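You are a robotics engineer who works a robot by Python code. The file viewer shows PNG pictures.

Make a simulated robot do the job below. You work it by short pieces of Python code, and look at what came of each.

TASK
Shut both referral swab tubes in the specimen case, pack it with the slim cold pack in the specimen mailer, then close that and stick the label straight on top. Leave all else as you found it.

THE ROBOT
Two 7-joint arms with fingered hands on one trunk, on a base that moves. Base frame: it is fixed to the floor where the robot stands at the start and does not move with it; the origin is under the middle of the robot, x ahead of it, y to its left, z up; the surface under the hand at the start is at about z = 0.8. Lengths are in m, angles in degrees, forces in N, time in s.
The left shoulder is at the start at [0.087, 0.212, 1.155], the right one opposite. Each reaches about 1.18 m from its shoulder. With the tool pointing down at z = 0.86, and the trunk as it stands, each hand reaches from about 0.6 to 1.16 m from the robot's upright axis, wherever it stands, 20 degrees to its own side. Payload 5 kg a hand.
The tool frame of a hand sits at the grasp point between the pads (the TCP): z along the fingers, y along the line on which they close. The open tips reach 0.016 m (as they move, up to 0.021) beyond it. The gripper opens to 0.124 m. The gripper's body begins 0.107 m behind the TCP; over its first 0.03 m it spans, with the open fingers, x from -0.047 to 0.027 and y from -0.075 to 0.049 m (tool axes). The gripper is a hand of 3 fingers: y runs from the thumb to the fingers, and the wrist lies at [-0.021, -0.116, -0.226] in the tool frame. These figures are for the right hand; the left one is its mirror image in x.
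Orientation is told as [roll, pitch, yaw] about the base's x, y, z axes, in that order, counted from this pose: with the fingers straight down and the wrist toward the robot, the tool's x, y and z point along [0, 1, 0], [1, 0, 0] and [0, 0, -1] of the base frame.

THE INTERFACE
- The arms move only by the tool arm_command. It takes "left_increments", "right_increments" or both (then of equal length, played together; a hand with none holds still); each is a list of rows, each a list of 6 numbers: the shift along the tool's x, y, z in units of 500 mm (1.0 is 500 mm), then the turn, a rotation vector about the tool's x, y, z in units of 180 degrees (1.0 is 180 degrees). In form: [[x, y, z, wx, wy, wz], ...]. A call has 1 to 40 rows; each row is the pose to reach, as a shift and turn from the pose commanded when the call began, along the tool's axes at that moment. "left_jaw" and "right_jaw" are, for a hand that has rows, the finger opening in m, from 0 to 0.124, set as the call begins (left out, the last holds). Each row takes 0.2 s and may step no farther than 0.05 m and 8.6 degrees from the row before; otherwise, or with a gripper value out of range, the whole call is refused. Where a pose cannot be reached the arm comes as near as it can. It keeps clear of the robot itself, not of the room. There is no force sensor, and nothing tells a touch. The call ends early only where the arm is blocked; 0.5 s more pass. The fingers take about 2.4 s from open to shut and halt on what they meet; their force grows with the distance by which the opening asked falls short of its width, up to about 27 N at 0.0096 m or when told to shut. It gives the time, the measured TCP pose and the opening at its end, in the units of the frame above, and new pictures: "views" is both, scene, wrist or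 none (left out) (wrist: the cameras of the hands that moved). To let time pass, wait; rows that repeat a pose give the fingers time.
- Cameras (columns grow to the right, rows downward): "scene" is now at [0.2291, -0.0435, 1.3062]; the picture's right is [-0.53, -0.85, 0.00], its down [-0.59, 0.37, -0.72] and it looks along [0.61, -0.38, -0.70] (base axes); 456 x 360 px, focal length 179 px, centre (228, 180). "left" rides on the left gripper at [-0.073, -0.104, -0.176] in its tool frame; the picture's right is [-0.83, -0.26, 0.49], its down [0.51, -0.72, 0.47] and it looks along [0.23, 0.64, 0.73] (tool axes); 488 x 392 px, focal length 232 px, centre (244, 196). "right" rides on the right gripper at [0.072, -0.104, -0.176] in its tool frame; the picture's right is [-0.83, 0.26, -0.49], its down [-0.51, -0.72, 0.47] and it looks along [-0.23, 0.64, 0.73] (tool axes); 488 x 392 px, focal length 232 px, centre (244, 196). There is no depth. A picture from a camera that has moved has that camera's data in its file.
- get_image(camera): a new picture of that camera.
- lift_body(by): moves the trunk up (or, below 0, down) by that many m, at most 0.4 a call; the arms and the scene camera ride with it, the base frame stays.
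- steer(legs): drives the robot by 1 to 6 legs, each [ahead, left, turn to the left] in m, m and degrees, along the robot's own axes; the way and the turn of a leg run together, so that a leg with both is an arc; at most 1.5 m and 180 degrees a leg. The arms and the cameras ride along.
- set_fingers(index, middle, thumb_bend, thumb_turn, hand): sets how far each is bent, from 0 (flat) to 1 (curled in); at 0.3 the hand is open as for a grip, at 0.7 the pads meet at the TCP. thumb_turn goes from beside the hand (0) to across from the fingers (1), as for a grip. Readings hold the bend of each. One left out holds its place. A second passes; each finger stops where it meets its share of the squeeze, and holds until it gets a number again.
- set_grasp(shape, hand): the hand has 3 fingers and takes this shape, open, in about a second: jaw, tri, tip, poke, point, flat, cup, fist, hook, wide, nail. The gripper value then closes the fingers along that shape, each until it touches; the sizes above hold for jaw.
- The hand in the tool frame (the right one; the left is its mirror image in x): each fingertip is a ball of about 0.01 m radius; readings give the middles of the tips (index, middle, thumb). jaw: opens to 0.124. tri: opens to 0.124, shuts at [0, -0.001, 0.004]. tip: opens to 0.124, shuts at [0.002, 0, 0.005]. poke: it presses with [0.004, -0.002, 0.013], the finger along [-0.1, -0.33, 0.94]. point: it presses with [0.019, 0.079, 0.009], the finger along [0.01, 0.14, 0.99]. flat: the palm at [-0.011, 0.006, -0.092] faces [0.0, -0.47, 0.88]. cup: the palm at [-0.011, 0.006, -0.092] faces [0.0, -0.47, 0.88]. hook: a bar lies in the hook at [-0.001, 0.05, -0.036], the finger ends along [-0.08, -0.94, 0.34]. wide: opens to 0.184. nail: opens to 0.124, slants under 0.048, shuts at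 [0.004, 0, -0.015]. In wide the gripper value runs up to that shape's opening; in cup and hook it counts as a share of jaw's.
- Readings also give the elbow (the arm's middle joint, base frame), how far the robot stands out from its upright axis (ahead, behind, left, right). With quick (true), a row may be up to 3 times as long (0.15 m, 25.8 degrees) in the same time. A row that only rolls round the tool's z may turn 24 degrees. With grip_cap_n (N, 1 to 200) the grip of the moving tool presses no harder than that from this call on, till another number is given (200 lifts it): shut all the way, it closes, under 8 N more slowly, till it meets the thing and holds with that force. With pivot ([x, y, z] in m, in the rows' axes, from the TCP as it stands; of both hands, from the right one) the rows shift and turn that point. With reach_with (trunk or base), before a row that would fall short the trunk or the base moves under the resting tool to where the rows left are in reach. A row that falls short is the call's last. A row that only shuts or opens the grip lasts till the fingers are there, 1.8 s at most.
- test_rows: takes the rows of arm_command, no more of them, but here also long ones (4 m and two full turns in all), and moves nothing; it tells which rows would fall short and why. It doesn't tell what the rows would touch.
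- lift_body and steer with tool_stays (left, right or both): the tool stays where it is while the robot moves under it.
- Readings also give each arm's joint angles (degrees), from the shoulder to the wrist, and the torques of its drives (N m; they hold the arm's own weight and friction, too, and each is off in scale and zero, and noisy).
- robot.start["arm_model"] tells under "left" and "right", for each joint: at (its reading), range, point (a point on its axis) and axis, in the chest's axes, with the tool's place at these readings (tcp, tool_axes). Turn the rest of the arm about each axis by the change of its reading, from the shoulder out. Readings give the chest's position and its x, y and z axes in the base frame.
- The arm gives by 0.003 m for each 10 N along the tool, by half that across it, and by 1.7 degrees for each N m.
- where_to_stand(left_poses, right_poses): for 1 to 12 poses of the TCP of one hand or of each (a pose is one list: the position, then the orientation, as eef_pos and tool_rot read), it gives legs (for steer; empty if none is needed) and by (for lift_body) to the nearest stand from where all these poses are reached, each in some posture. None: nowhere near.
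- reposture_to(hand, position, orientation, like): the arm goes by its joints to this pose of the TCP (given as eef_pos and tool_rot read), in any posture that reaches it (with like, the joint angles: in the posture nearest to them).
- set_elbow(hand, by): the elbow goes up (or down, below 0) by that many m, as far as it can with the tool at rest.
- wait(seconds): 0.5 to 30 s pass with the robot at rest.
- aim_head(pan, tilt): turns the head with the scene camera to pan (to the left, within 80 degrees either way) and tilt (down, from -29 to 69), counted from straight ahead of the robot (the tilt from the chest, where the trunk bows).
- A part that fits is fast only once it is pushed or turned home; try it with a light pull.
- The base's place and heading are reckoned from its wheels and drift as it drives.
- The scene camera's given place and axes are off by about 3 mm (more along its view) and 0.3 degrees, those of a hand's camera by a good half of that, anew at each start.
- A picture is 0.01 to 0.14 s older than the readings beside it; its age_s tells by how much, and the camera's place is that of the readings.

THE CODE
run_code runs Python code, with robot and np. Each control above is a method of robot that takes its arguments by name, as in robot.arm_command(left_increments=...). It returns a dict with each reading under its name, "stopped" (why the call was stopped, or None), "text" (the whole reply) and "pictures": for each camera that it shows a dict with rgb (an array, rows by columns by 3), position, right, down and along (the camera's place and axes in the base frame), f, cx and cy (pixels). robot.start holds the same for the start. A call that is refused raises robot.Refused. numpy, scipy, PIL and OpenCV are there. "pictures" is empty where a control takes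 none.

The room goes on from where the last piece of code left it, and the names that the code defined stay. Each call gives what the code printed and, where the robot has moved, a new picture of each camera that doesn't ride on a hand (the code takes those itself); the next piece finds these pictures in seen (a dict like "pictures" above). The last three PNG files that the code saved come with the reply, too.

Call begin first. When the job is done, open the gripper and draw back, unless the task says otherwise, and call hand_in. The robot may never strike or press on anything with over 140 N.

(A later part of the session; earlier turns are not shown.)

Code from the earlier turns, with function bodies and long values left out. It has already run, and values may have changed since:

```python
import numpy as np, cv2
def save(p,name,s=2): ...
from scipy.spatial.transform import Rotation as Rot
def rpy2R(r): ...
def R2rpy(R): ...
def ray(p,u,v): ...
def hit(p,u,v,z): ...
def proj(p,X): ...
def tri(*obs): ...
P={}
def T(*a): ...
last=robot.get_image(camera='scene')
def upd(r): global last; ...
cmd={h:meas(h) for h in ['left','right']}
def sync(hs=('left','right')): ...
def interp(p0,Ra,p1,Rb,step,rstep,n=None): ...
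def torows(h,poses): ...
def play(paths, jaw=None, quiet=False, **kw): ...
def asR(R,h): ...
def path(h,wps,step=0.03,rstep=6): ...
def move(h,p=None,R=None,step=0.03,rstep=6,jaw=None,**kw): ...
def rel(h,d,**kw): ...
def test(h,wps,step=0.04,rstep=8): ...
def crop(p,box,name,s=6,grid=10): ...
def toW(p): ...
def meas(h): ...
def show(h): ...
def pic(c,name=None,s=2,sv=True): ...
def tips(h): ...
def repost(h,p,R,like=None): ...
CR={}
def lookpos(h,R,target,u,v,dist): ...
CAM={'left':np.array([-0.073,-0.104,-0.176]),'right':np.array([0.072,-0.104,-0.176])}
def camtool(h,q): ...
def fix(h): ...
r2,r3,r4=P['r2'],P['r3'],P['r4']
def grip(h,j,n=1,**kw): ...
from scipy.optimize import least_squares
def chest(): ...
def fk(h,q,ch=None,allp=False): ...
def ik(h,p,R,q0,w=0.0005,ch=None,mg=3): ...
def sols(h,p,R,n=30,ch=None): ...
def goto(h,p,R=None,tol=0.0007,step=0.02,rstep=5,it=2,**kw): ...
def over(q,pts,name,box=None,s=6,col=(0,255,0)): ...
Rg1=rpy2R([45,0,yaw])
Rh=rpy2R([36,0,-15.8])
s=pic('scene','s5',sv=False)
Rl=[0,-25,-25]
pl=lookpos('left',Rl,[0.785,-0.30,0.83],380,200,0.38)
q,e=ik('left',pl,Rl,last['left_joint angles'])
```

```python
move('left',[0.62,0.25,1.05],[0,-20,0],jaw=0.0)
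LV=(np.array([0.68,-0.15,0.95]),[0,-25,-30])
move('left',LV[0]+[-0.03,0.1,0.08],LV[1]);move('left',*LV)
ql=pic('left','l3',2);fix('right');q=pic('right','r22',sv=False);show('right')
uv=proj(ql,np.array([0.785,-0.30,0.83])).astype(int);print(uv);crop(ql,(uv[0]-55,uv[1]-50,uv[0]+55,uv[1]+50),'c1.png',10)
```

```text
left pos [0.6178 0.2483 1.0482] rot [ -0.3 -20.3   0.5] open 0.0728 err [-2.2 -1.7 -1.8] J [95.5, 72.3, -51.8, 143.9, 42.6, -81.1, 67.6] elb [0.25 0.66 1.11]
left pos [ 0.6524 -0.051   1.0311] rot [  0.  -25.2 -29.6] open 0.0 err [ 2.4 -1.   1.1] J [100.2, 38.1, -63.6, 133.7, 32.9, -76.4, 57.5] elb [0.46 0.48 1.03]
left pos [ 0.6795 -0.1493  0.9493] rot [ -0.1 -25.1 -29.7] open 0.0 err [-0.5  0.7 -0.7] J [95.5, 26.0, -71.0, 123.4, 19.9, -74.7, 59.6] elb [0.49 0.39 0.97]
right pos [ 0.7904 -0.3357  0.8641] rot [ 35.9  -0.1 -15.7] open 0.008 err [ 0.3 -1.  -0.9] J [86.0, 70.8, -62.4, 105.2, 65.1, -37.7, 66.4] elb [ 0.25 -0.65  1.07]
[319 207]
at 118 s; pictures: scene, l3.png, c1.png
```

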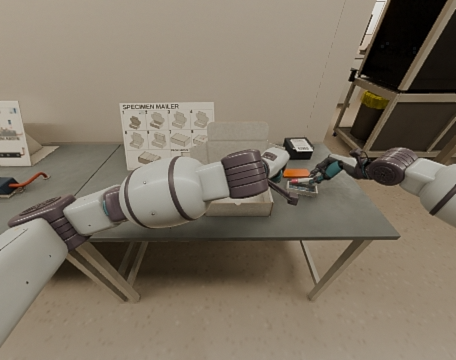

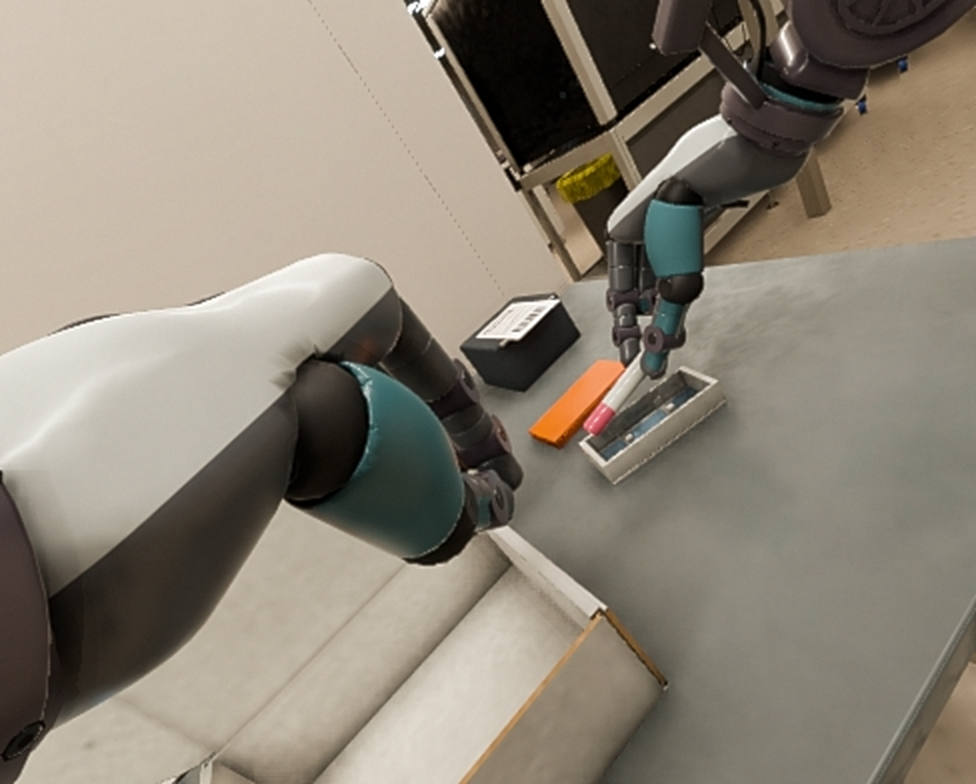

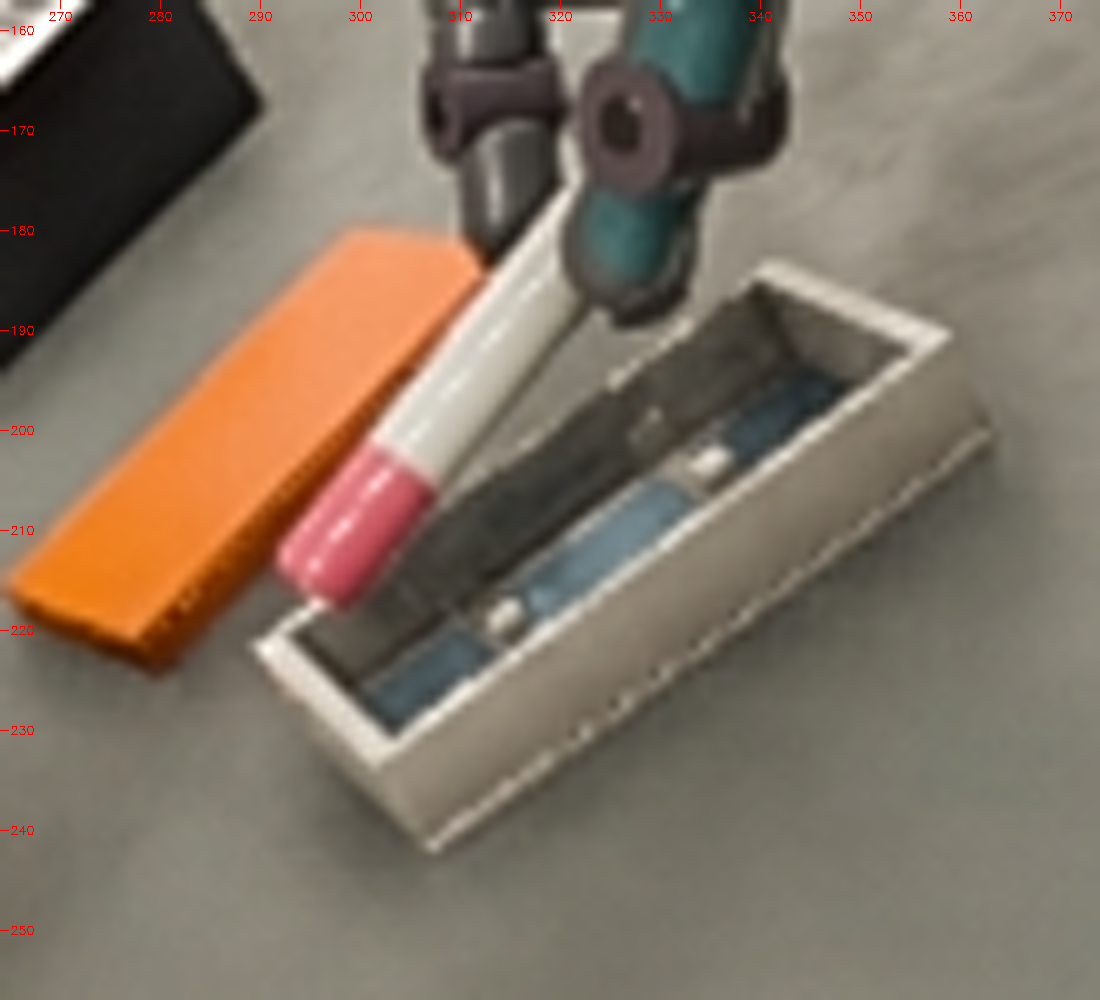

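```python
l3,r21,r11=P['l3'],P['r21'],P['r11']
print('case right-only')
cB=T((r2,46.3,203.5),(r3,156.5,253.7),(r21,156.7,279.8),(r11,138/2,516/2))
cC=T((r2,135,283.6),(r21,267.8,307.8),(r11,340/2,607/2))
cA=T((r2,89.3,174.5),(r3,184,226),(r11,203/2,438/2))
cD=T((r2,168.8,249.5),(r11,373/2,535/2))
print('proj in left',proj(l3,np.array([cA,cB,cC,cD])),'seen',[(289,222),(302,233.5),(359.5,190.5),(341,183)])
T((r21,156.7,279.8),(l3,302,233.5));T((r21,267.8,307.8),(l3,359.5,190.5));T((r21,267.8,315.5),(l3,363.5,200.5));T((r21,164.8,288.5),(l3,307,242.3))
print('pegs');T((r21,199.3,271),(l3,314.5,218),(r2,96.5,215),(r3,190,257.5));T((r21,238,280),(l3,335,202.8),(r2,127.3,243.3),(r3,213,279.2))
print('tube');b1=T((r21,178.7,250.6),(l3,296.5,213));b2=T((r21,195,250.2),(l3,304.3,205))
print(tips('right'))
```

```text
case right-only
[ 0.7794 -0.2413  0.8232] [array([-0.7, -0.2]), array([-0. ,  0.2]), array([-0.1,  1.4]), array([ 1.3, -1.5])]
[ 0.7485 -0.3534  0.8242] [array([ 0., -1.]), array([-0.1,  0.8]), array([0.6, 0.2])]
[ 0.8248 -0.2539  0.8224] [array([ 0.1, -0.3]), array([0.4, 0.2]), array([-0.7,  0.2])]
[ 0.7928 -0.3667  0.822 ] [array([ 0.1, -0.4]), array([0. , 0.4])]
proj in left [[289.0172 224.0597]
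 [300.7885 236.2362]
 [358.8248 191.9561]
 [341.924  184.8069]] seen [(289, 222), (302, 233.5), (359.5, 190.5), (341, 183)]
[ 0.7778 -0.2441  0.8278] [array([0.6, 1. ]), array([-0.7, -0.2])]
[ 0.7477 -0.354   0.8268] [array([0.6, 0.8]), array([-0.6,  0.1])]
[ 0.7478 -0.3534  0.8057] [array([0.1, 0.2]), array([-0.1,  0. ])]
[ 0.7787 -0.2441  0.8058] [array([-0.1, -0.1]), array([0.1, 0. ])]
pegs
[ 0.7915 -0.2833  0.8174] [array([ 0. , -0.3]), array([-0.7,  1. ]), array([ 0.1, -0.2]), array([0.9, 1.4])]
[ 0.7797 -0.3252  0.8171] [array([ 0. , -0.2]), array([-0.6,  0.9]), array([ 0. , -0.2]), array([0.8, 1.2])]
tube
[ 0.801  -0.267   0.8448] [array([0. , 0.1]), array([-0.1, -0. ])]
[ 0.7984 -0.2852  0.8471] [array([0.4, 0.7]), array([-0.5, -0.1])]
[[ 0.804  -0.3335  0.861 ]
 [ 0.773  -0.3815  0.9104]
 [ 0.7752 -0.3279  0.8617]]
at 118 s; pictures: none, as the robot has not moved
```

```python
def line3d(*obs):
    ns=[np.cross(ray(p,*a),ray(p,*b)) for p,a,b in obs];d=np.cross(ns[0],ns[1]);return d/np.linalg.norm(d)
d=line3d((r21,(178.7,250.6),(230,249.4)),(l3,(296.5,213),(318.5,184.5)));d*=np.sign(d[1]);print(d,np.degrees(np.arctan2(d[0],d[1])),np.degrees(np.arcsin(d[2])))
B_=np.array([0.7778,-0.2441,0.827]);C_=np.array([0.7477,-0.354,0.827])
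cyaw=-15.5; el=np.array([np.sin(np.radians(15.5)),np.cos(np.radians(15.5)),0]);ew=np.array([el[1],-el[0],0])
cc=(B_+C_)/2+ew*0.0232;print(cc)
def rect(c,el,ew,L,W): return [c+el*a*L/2+ew*b*W/2 for a,b in [(1,1),(1,-1),(-1,-1),(-1,1),(1,1)]]
pts=[[b1,b1-d*0.09],rect(cc,el,ew,0.115,0.0465),rect(cc-[0,0,0.022],el,ew,0.115,0.0465),[b1-d*0.0935]]
over(r21,pts,'c1.png',(150,215,290,335),8);over(l3,pts,'c2.png',(264,157,374,257),10)
```

```text
[ 0.1854  0.9462 -0.2653] 11.086146400912229 -15.386872472494957
[ 0.7851 -0.3052  0.827 ]
at 118 s; pictures: c1.png, c2.png
```

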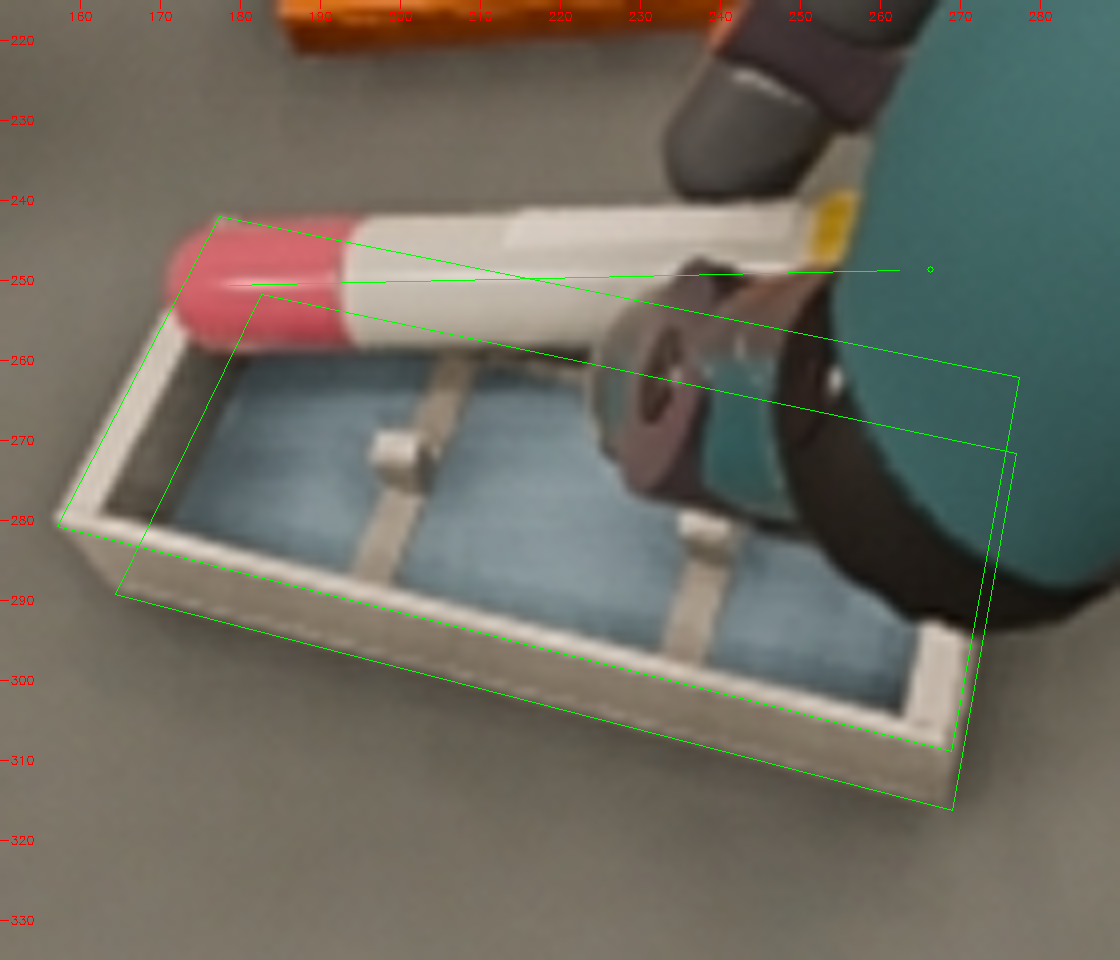

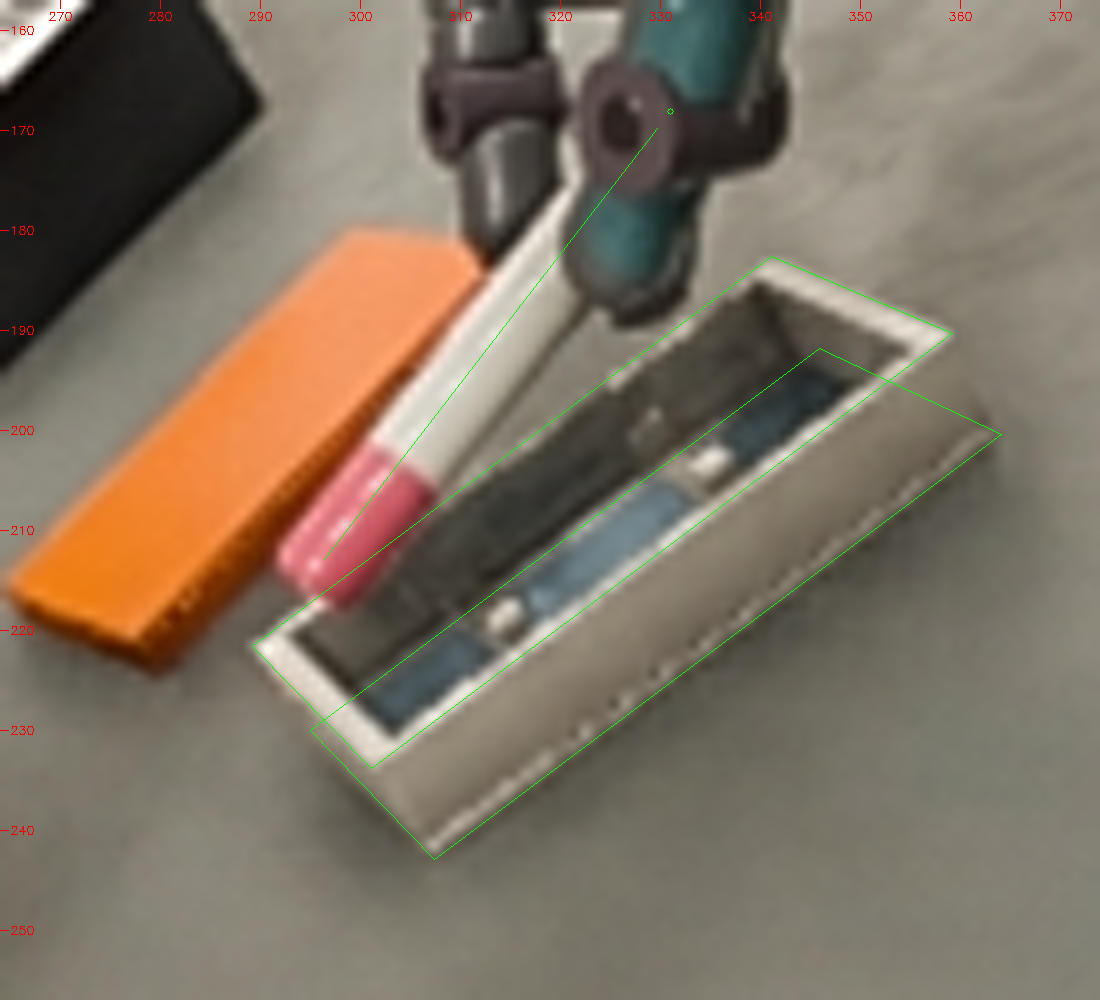

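```python
d=line3d((r21,(178.7,250.6),(230,249.4)),(l3,(296.5,213),(319.3,185)));d*=np.sign(d[1]);print(d,np.degrees(np.arctan2(d[0],d[1])),np.degrees(np.arcsin(d[2])))
ph,Rh=camtool('right',r21)
e0=b1+d*0.004
eT=Rh.T@(e0-ph);dT=Rh.T@d;print(eT,dT)
def alignR(a,b):
    return Rot.align_vectors([b],[a])[0].as_matrix()
dt=el*np.cos(np.radians(13))+np.array([0,0,-np.sin(np.radians(13))])
yawd=np.arctan2(d[0],d[1])-np.radians(15.5)
Rz=Rot.from_euler('z',yawd).as_matrix()
Rt=alignR(Rz@d,dt)@Rz@Rh;print(R2rpy(Rt))
et=cc+el*(0.0575-0.008)+ew*0.0105;et[2]=0.817
pt=et-Rt@eT;print(pt)
goto('right',pt+[0,0,0.012]-el*0.002,Rt,step=0.005,rstep=2)
q=pic('right','r23',sv=False);ql=pic('left','l4',sv=False)
ph,Rh=camtool('right',q)
pts=[[ph+Rh@eT,ph+Rh@(eT-dT*0.1)],rect(cc,el,ew,0.115,0.0465)]
over(q,pts,'c1.png',(150,200,290,320),8);over(ql,pts,'c2.png',(264,157,374,257),10);print(tips('right'))
```

```text
[ 0.1542  0.9653 -0.2109] 9.077935914879527 -12.172298831295313
[ 0.0466 -0.01    0.0598] [ 0.6638 -0.1129  0.7395]
[ 35.0323  -0.2424 -22.0962]
[ 0.7904 -0.3313  0.8393]
right pos [ 0.7897 -0.3337  0.8502] rot [ 34.9  -0.1 -22.7] open 0.008 err [-0.2 -0.5 -1.1] J [83.6, 70.2, -61.2, 108.1, 52.3, -41.5, 81.2] elb [ 0.25 -0.65  1.06]
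[[ 0.8034 -0.3332  0.847 ]
 [ 0.7671 -0.3763  0.8974]
 [ 0.7755 -0.3242  0.8477]]
at 121 s; pictures: scene, c1.png, c2.png
```

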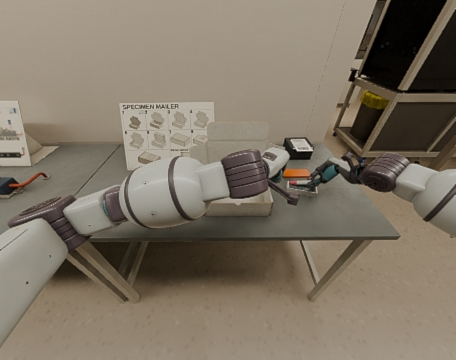

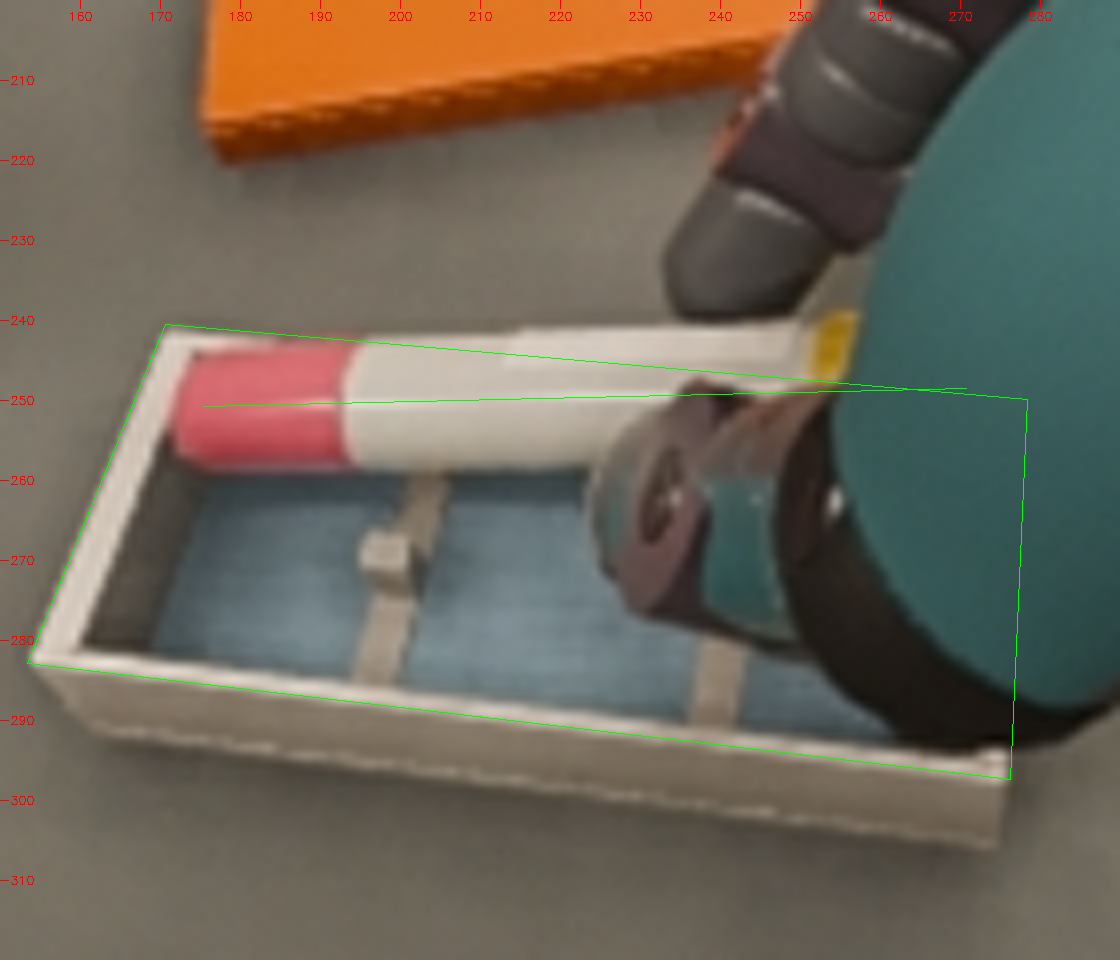

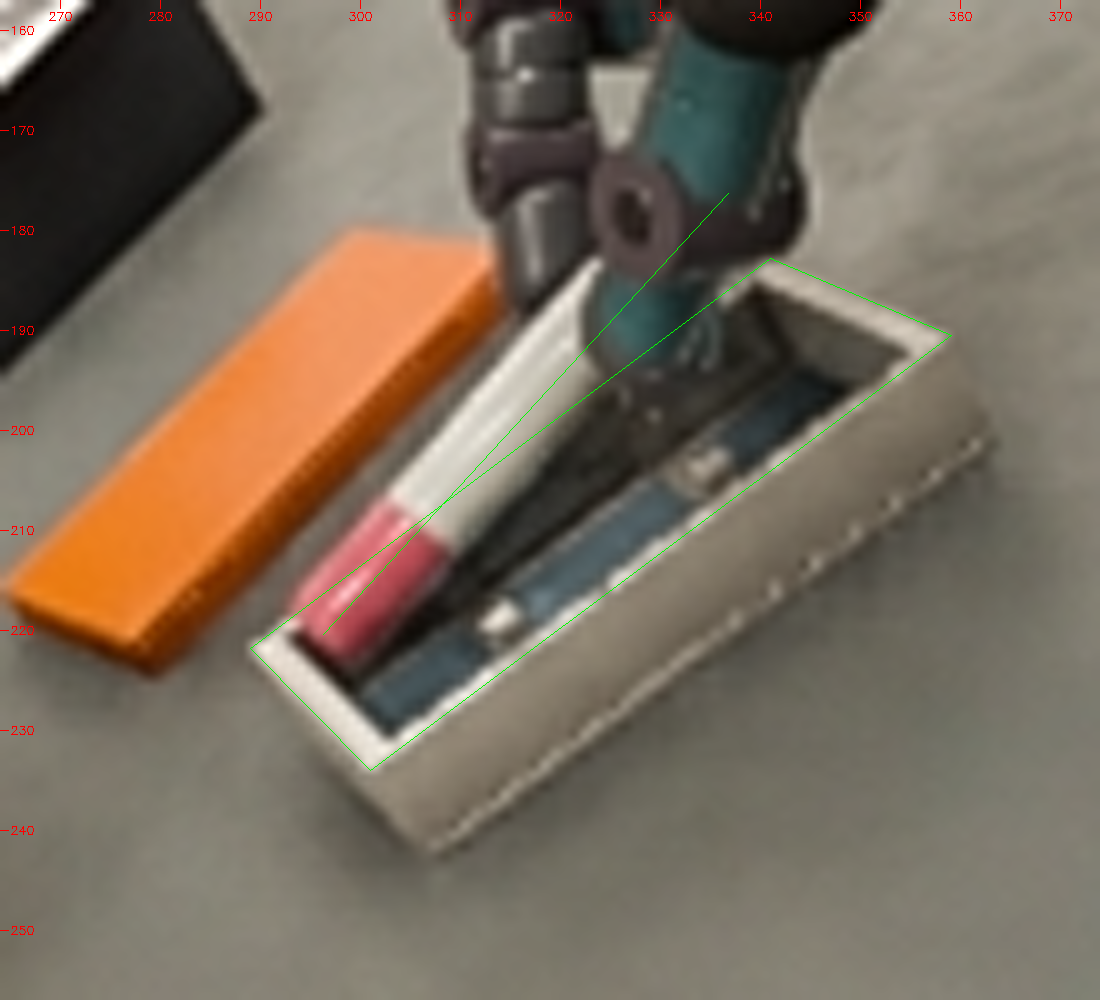

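```python
move('right',pt+[0,0,0.0015]+el*0.0005,Rt,step=0.003)
q=pic('right','r24',sv=False);ql=pic('left','l5',sv=False)
ph,Rh=camtool('right',q);print(ph-pt)
pts=[[ph+Rh@eT,ph+Rh@(eT-dT*0.1)],rect(cc,el,ew,0.115,0.0465)]
over(q,pts,'c1.png',(150,200,290,320),8);over(ql,pts,'c2.png',(264,157,374,257),10);print(tips('right'))
```

```text
right pos [ 0.7913 -0.3322  0.8415] rot [ 35.1   0.  -22.5] open 0.008 err [ 0.8 -1.4  0.7] J [82.9, 69.6, -61.2, 107.6, 51.5, -40.9, 81.4] elb [ 0.25 -0.65  1.06]
[0.0014 0.0008 0.0019]
[[ 0.8051 -0.3317  0.8383]
 [ 0.7689 -0.3751  0.8885]
 [ 0.7771 -0.3228  0.8391]]
at 122 s; pictures: scene, c1.png, c2.png
```

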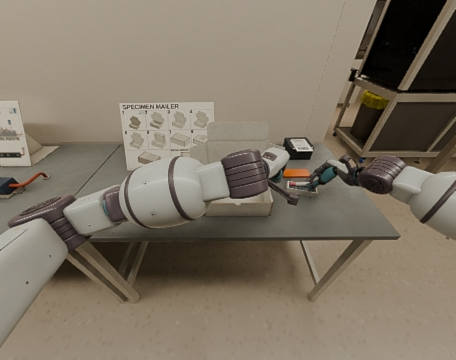

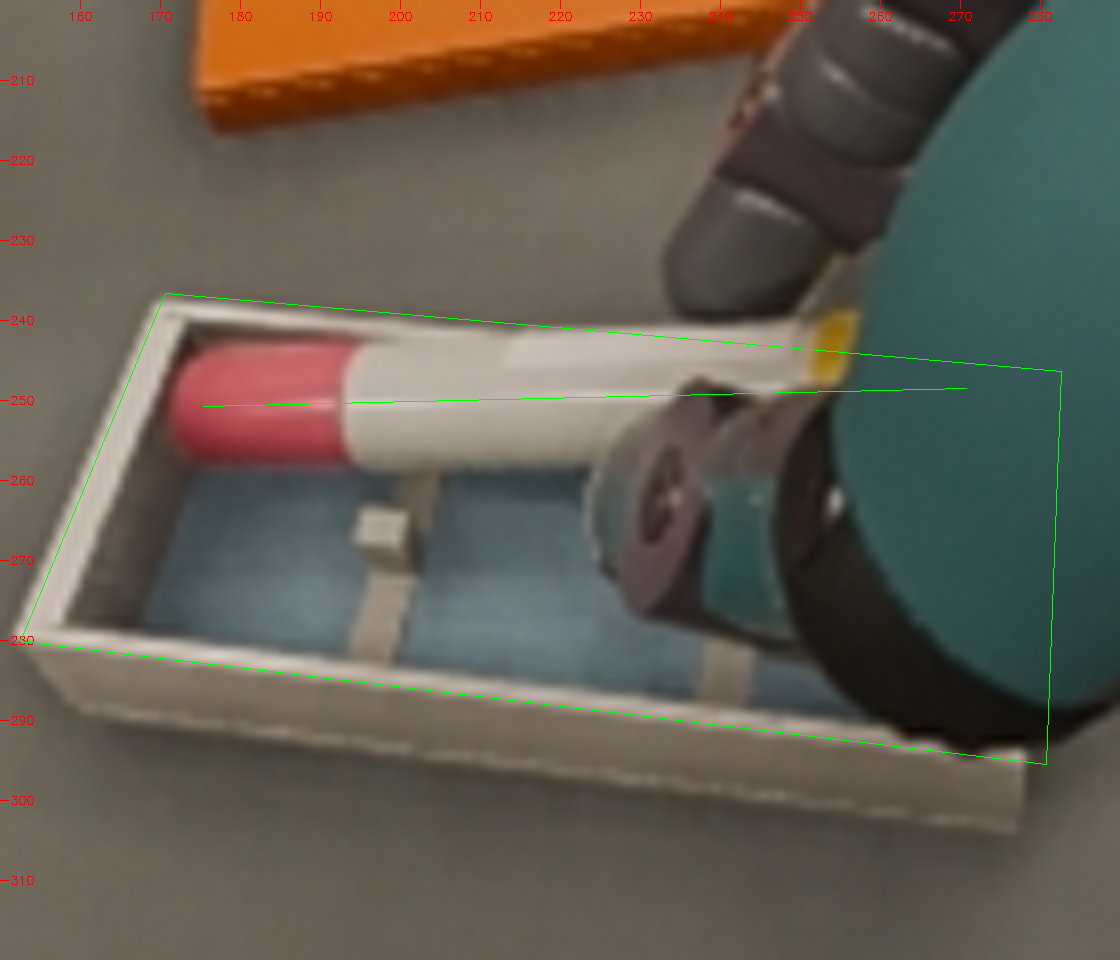

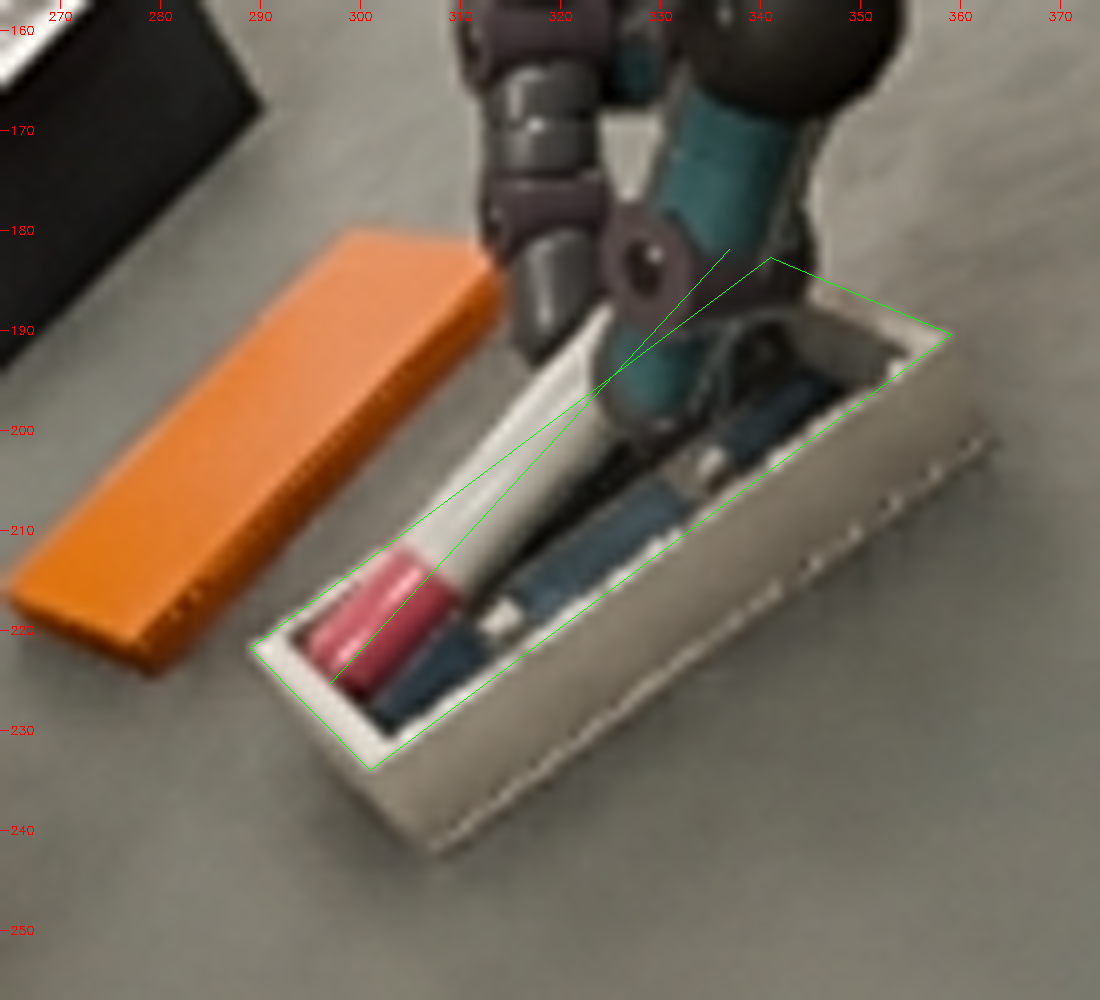

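```python
rel('right',el*0.0012+[0,0,-0.0015]-ew*0.0007,step=0.003)
grip('right',0.022,3)
q=pic('right','r25',sv=False)
rel('right',[0,-0.01,0.05],step=0.01)
q2=pic('right','r26',sv=False);ql=pic('left','l6',sv=False)
crop(q,(150,200,290,320),'c1.png',7);crop(q2,(140,220,290,340),'c2.png',7);crop(ql,(264,157,374,257),'c3.png',9)
```

```text
right pos [ 0.7907 -0.3321  0.8391] rot [ 35.1   0.  -22.5] open 0.008 err [ 0.6 -2.7 -0.2] J [82.8, 69.5, -61.2, 107.6, 51.2, -40.9, 81.6] elb [ 0.25 -0.65  1.05]
right open 0.0196 tip [0.61, 0.93, 0.63, 1.0] [[0.0018, 0.0209, 0.0062], [-0.0121, -0.005, -0.0569], [0.0, -0.0224, 0.0047]]
right pos [ 0.7908 -0.3417  0.8871] rot [ 35.    0.  -22.6] open 0.0196 err [ 0.6 -2.2 -2.2] J [86.7, 71.4, -60.7, 108.9, 56.4, -43.8, 79.0] elb [ 0.24 -0.65  1.07]
at 126 s; pictures: scene, c1.png, c2.png, c3.png
```

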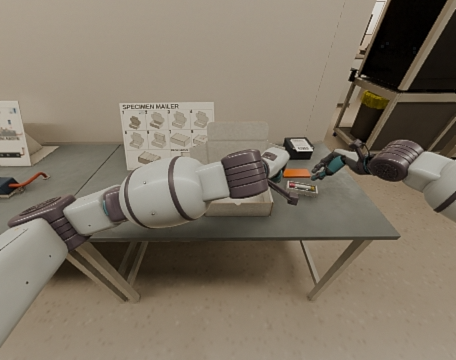

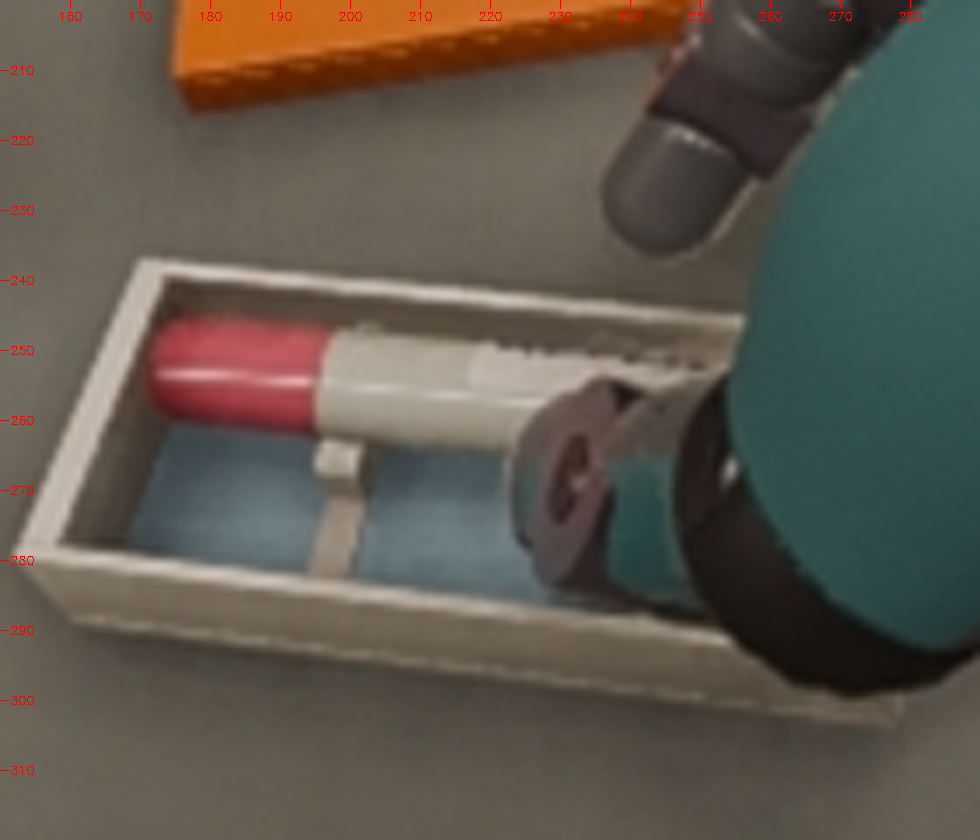

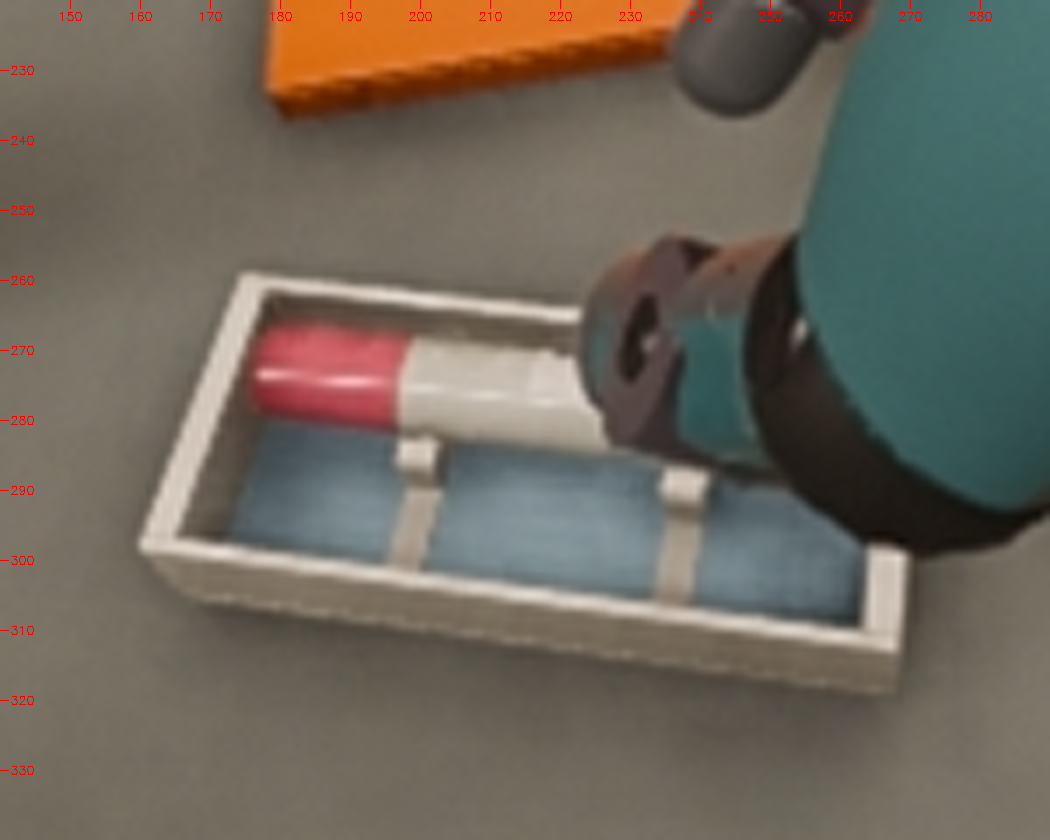

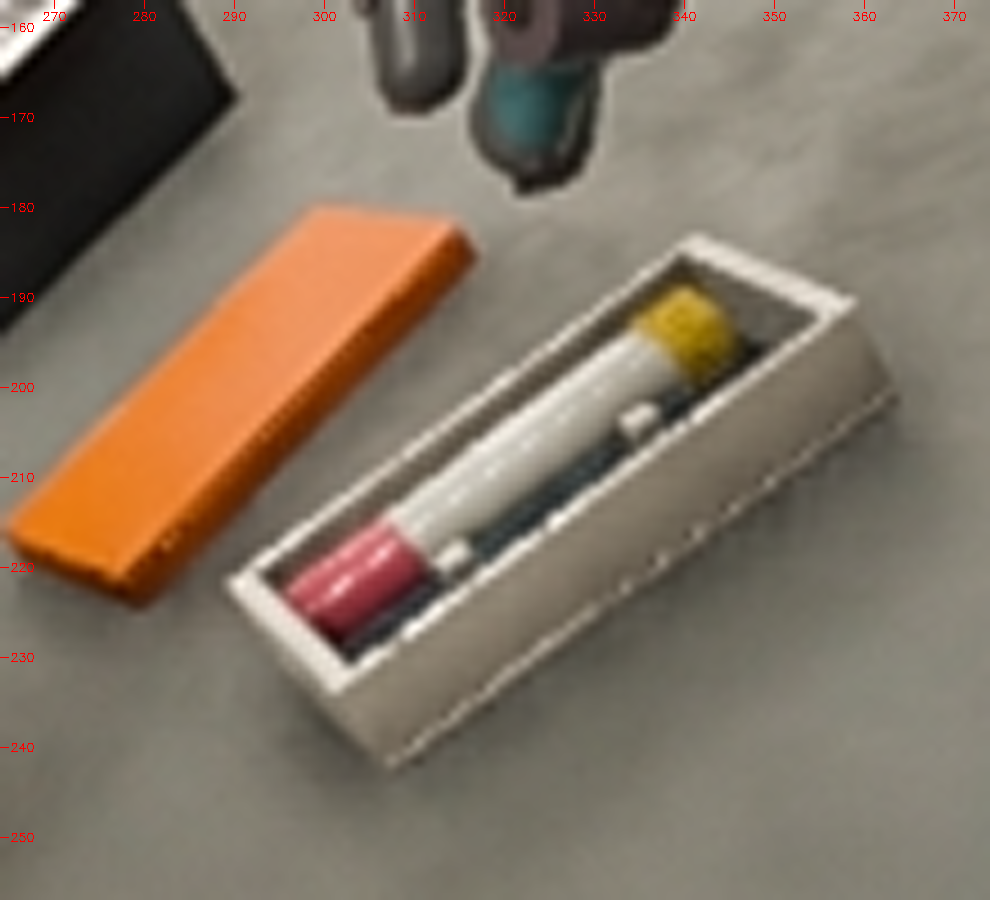

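```python
def captop(q,X):
    uv=proj(q,X).astype(int);x0,y0=uv[0]-16,uv[1]-16
    im=cv2.resize(q['rgb'][y0:y0+32,x0:x0+32].astype(np.uint8),None,fx=8,fy=8,interpolation=cv2.INTER_CUBIC).astype(float)
    m=(im[...,0]-im[...,2]>75)&(im[...,1]-im[...,2]>45)
    ys,xs=np.nonzero(m);return x0+(xs.mean()+.5)/8,y0+(ys.mean()+.5)/8
obs=[]
for k in ['r12','r13','r14','r15','r20','r21']:
    uv=captop(P[k],np.array([1.027,-0.065,0.902]));obs.append((P[k],*uv))
tF2=T(*obs)
move('right',[0.86,-0.36,0.97],[40,0,-5],jaw=0.034)
Rg=rpy2R([62,0,5]);ah=Rg[:,2].copy();ah[2]=0;ah/=np.linalg.norm(ah)
off=np.array([0.002,-0.0015,0.0048])
g=np.array([tF2[0],tF2[1],0.885])-Rg@off
move('right',[0.98,-0.2,0.97],Rg)
goto('right',g-ah*0.05+[0,0,0.01],Rg)
q=pic('right','r27',sv=False);obs.append((q,*captop(q,tF2)));tF2=T(*obs)
over(q,[[tF2,tF2-[0,0,0.05]]],'c1.png',(170,190,290,300),8)
```

```text
[ 1.028  -0.0625  0.8978] [array([-0.2,  0.2]), array([ 0.3, -0.2]), array([ 0.7, -0.5]), array([ 0.1, -0.1]), array([-0.3,  0. ]), array([-0.2,  0.4])]
right pos [ 0.8596 -0.3597  0.9692] rot [40.1  0.  -5.3] open 0.029 err [-0.4  0.3 -0.8] J [95.4, 64.0, -57.4, 88.2, 94.6, -47.5, 33.8] elb [ 0.31 -0.63  1.07]
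right pos [ 0.9811 -0.201   0.9689] rot [62.1 -0.2  4.7] open 0.029 err [ 1.1 -1.  -1.1] J [95.1, 37.8, -48.7, 60.2, 112.3, -51.2, 14.2] elb [ 0.45 -0.48  1.01]
right pos [ 1.035  -0.1193  0.8934] rot [62.1  0.3  5.2] open 0.029 err [ 0.7 -2.  -2.1] J [96.4, 24.3, -48.9, 43.0, 111.9, -49.9, 4.7] elb [ 0.5  -0.39  0.99]
[ 1.0278 -0.0625  0.8978] [array([-0.3,  0.3]), array([ 0.2, -0.1]), array([ 0.6, -0.5]), array([ 0. , -0.1]), array([-0.3,  0. ]), array([-0.2,  0.4]), array([ 0.3, -0.4])]
at 133 s; pictures: scene, c1.png
```

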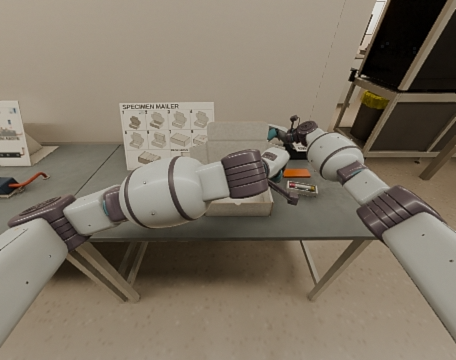

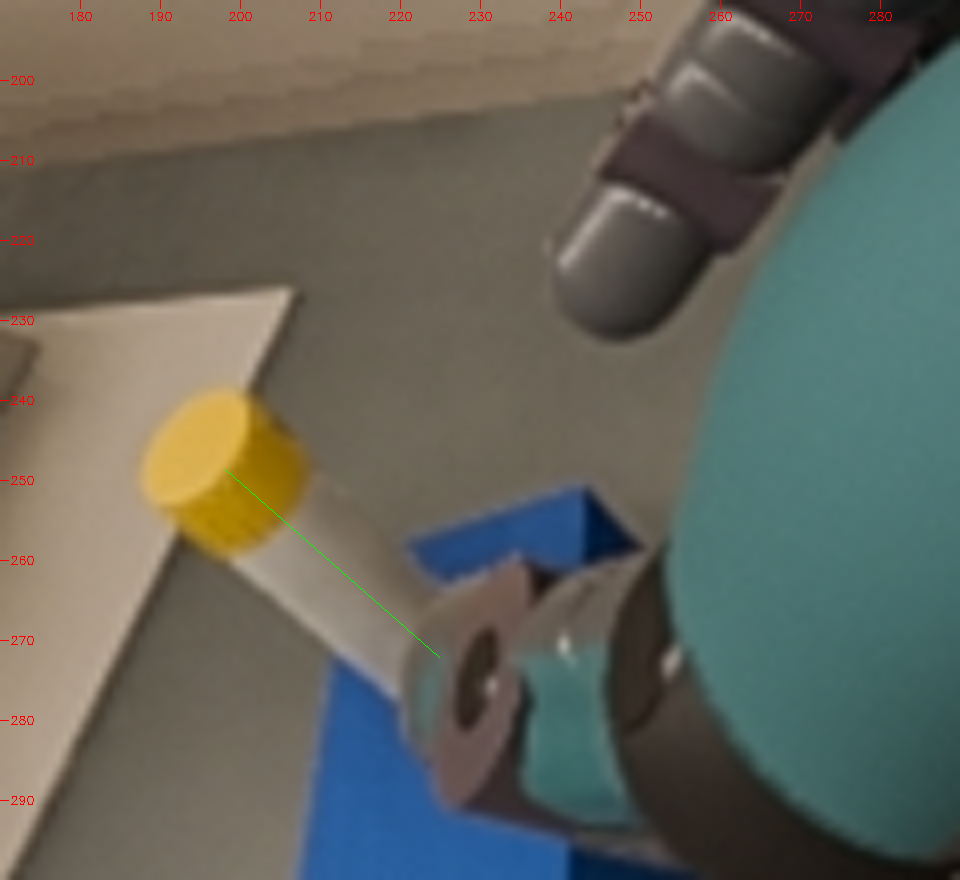

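```python
OB={
'cA':[('r2',89.3,174.5),('r3',184,226),('r26',174.3,258.7),('r25',170,236.6),('r20',389/2,596/2),('l3',289,221.7)],
'cB':[('r2',46.3,203.5),('r3',156.5,253.7),('r21',156.5,280.2),('r26',159.4,298.7),('r25',151.7,279.3),('r20',304/2,657/2),('l3',301.5,233.8)],
'cC':[('r2',135,283.6),('r21',268.3,308.2),('r26',268.5,312.8),('l3',359.5,190.5)],
'cD':[('r2',168.8,249.5),('l3',341,182.8),('r11',373/2,535/2)],
'p1':[('r21',199.3,271),('l3',314.5,218),('r2',96.5,215),('r3',190,257.5),('r26',199.6,284.3),('r25',198.5,264.8)],
'p2':[('r21',238,280),('l3',335,202.8),('r2',127.3,243.3),('r3',213,279.2),('r26',237.7,288.8)],
'lA':[('r2',139.3,117.8),('r3',217.5,164),('r4',798/3,993/3),('r12',740/3,941/3),('r13',835/3,913/3),('r11',246/2,314/2),('r21',380/2,379/2),('l3',263.8,216.3),('r14',680/2,561/2)],
'lB':[('r2',115.3,147.3),('r3',199.5,195.7),('r4',773/3,1138/3),('r12',723/3,1040/3),('r13',820/3,1025/3),('r26',178,233),('r25',174.6,211),('l3',277.3,221.3),('r14',622/2,659/2)],
'lD':[('r2',219.5,167.5),('r4',1113/3,1064/3),('r12',953/3,997/3),('r13',1101/3,979/3),('r11',401/2,377/2),('l3',299,179.7),('r20',721/2,590/2)],
'lC':[('r2',203,197.8),('r12',945/3,1108/3),('r13',1092/3,1104/3),('l6',314,181.3),('r20',665/2,690/2)],
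'cap':[(k,*captop(P[k],tF2)) for k in ['r12','r13','r14','r15','r20','r21','r27']],
'po':[('r4',314/3,842/3),('r5',543/3,953/3),('r6',345/2,609/2),('r10',432/2,653/2),('r12',325/3,797/3),('r13',333/3,749/3),('r14',352/2,350/2),('r15',392/2,318/2),('r20',303/2,322/2),('l1',663/2,362/2)],
'po2':[('r4',466/3,613/3),('r5',222.7,222),('r12',431/3,564/3),('r13',411/3,456/3),('r15',526/2,210/2),('r27',207,225.8),('r21',128/2,270/2)],
}
def corr(q,x):
    Rc=np.stack([q['right'],q['down'],q['along']],1);R2=Rc@Rot.from_rotvec(np.radians(x[3:6])).as_matrix()
    o=dict(q);o['position']=q['position']+Rc@(x[:3]/1000);o['right'],o['down'],o['along']=R2.T;return o
names=list(OB);X0=np.array([tri(*[(P[k],u,v) for k,u,v in OB[n]])[0] for n in names])
views=sorted({k for n in names for k,_,_ in OB[n]})
def res(x):
    o=[x[:3]/2.5,x[3:6]/0.2,x[6:9]/2.5,x[9:12]/0.2];X=x[12:12+3*len(names)].reshape(-1,3);V=x[12+3*len(names):].reshape(-1,6)
    C={k:corr(P[k],(x[:6] if k[0]=='r' else x[6:12])+V[i]) for i,k in enumerate(views)}
    o+=[(V[:,:3]/0.5).ravel(),(V[:,3:]/0.08).ravel()]
    for n,Xi in zip(names,X):
        for k,u,v in OB[n]: o.append((proj(C[k],Xi)-[u,v])/0.35)
    return np.concatenate(o)
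s=least_squares(res,np.r_[np.zeros(12),X0.ravel(),np.zeros(6*len(views))],loss='soft_l1',x_scale='jac',max_nfev=25)
print(s.x[:12],np.sqrt(np.mean(s.fun**2)));print(np.sqrt(np.diag(np.linalg.inv(s.jac.T@s.jac)))[:12])
XB=dict(zip(names,s.x[12:12+3*len(names)].reshape(-1,3)))
for n,x0 in zip(names,X0):print(n,XB[n],XB[n]-x0)
```

```text
[ 1.4264  0.2135  0.1775  0.0665 -0.1223 -0.0837 -0.953   2.7937 -1.8516
 -0.0283  0.1782  0.1294] 0.6695430951231025
[0.9297 0.9282 0.634  0.1107 0.1214 0.0845 1.7348 1.6435 1.7682 0.171
 0.1888 0.2094]
cA [ 0.8245 -0.2547  0.8227] [ 0.0008 -0.     -0.0025]
cB [ 0.7796 -0.2423  0.8224] [ 0.0005  0.0002 -0.0028]
cC [ 0.7484 -0.3551  0.8217] [ 0.0012 -0.0012 -0.005 ]
cD [ 0.7933 -0.3675  0.8218] [ 0.0013 -0.0016 -0.0049]
p1 [ 0.792  -0.2834  0.8136] [ 0.0009 -0.0003 -0.0036]
p2 [ 0.7803 -0.326   0.8133] [ 0.0008 -0.0008 -0.0035]
lA [ 0.9223 -0.2517  0.81  ] [ 0.0007 -0.0001 -0.0021]
lB [ 0.8713 -0.2525  0.8096] [ 0.0007 -0.     -0.0021]
lD [ 0.924  -0.3728  0.8105] [ 0.001  -0.0003 -0.0023]
lC [ 0.8733 -0.373   0.8115] [ 0.001  -0.     -0.0026]
cap [ 1.028  -0.0623  0.8976] [ 0.0002  0.0002 -0.0002]
po [0.9402 0.0601 0.8042] [-0.0001  0.0002 -0.001 ]
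po2 [1.1325 0.0688 0.8022] [ 0.0009  0.0013 -0.001 ]
at 133 s; pictures: none, as the robot has not moved
```

```python
CX={'right':s.x[:6].copy(),'left':s.x[6:12].copy()}
def camtool(h,q):
    q=q.get('raw',q)
    R=np.stack([q['right'],q['down'],q['along']],1)@CR[h].T
    return q['position']-R@CAM[h],R
def cal(c,p):
    if c=='scene' or 'raw' in p: return p
    o=corr(p,CX[c]);o['raw']=p;return o
def pic(c,name=None,s=2,sv=True):
    p=cal(c,toW(robot.get_image(camera=c)['pictures'][c]))
    if name: P[name]=p
    if sv: save(p,(name or c)+'.png',s)
    return p
for k in list(P):
    if k[0]=='r': P[k]=cal('right',P[k])
    elif k[0]=='l': P[k]=cal('left',P[k])
tF2=XB['cap']
g=np.array([tF2[0],tF2[1],0.880])-Rg@off
goto('right',g-ah*0.015,Rg,step=0.008)
goto('right',g,Rg,step=0.004)
qa=pic('right','r28',sv=False);print(tips('right'))
grip('right',0.0,4,grip_cap_n=6)
q=pic('right','r29',sv=False);print(tips('right'))
over(qa,[[tF2,tF2-[0,0,0.05]]],'c1.png',(190,190,290,300),8);over(q,[[tF2,tF2-[0,0,0.05]]],'c2.png',(190,190,290,300),8)
```

```text
right pos [ 1.0302 -0.0813  0.8797] rot [62.3 -0.1  4.9] open 0.029 err [-1.1  0.9 -0.8] J [95.2, 23.4, -50.8, 45.8, 111.5, -45.8, 6.5] elb [ 0.5  -0.38  0.98]
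right pos [ 1.0294 -0.0679  0.8795] rot [62.3 -0.   4.9] open 0.029 err [-0.6 -0.6 -1. ] J [95.0, 22.9, -51.1, 46.8, 110.5, -44.9, 7.9] elb [ 0.5  -0.37  0.98]
[[ 1.0562 -0.0602  0.8776]
 [ 1.0289 -0.1233  0.8948]
 [ 1.0015 -0.0669  0.877 ]]
right open 0.0078 tip [0.66, 1.0, 0.66, 1.0] [[0.0029, 0.0135, 0.0057], [-0.0121, -0.0048, -0.0688], [0.0002, -0.0163, 0.0047]]
[[ 1.0427 -0.0613  0.8803]
 [ 1.0307 -0.1356  0.9017]
 [ 1.0132 -0.066   0.8784]]
at 139 s; pictures: scene, c1.png, c2.png
```

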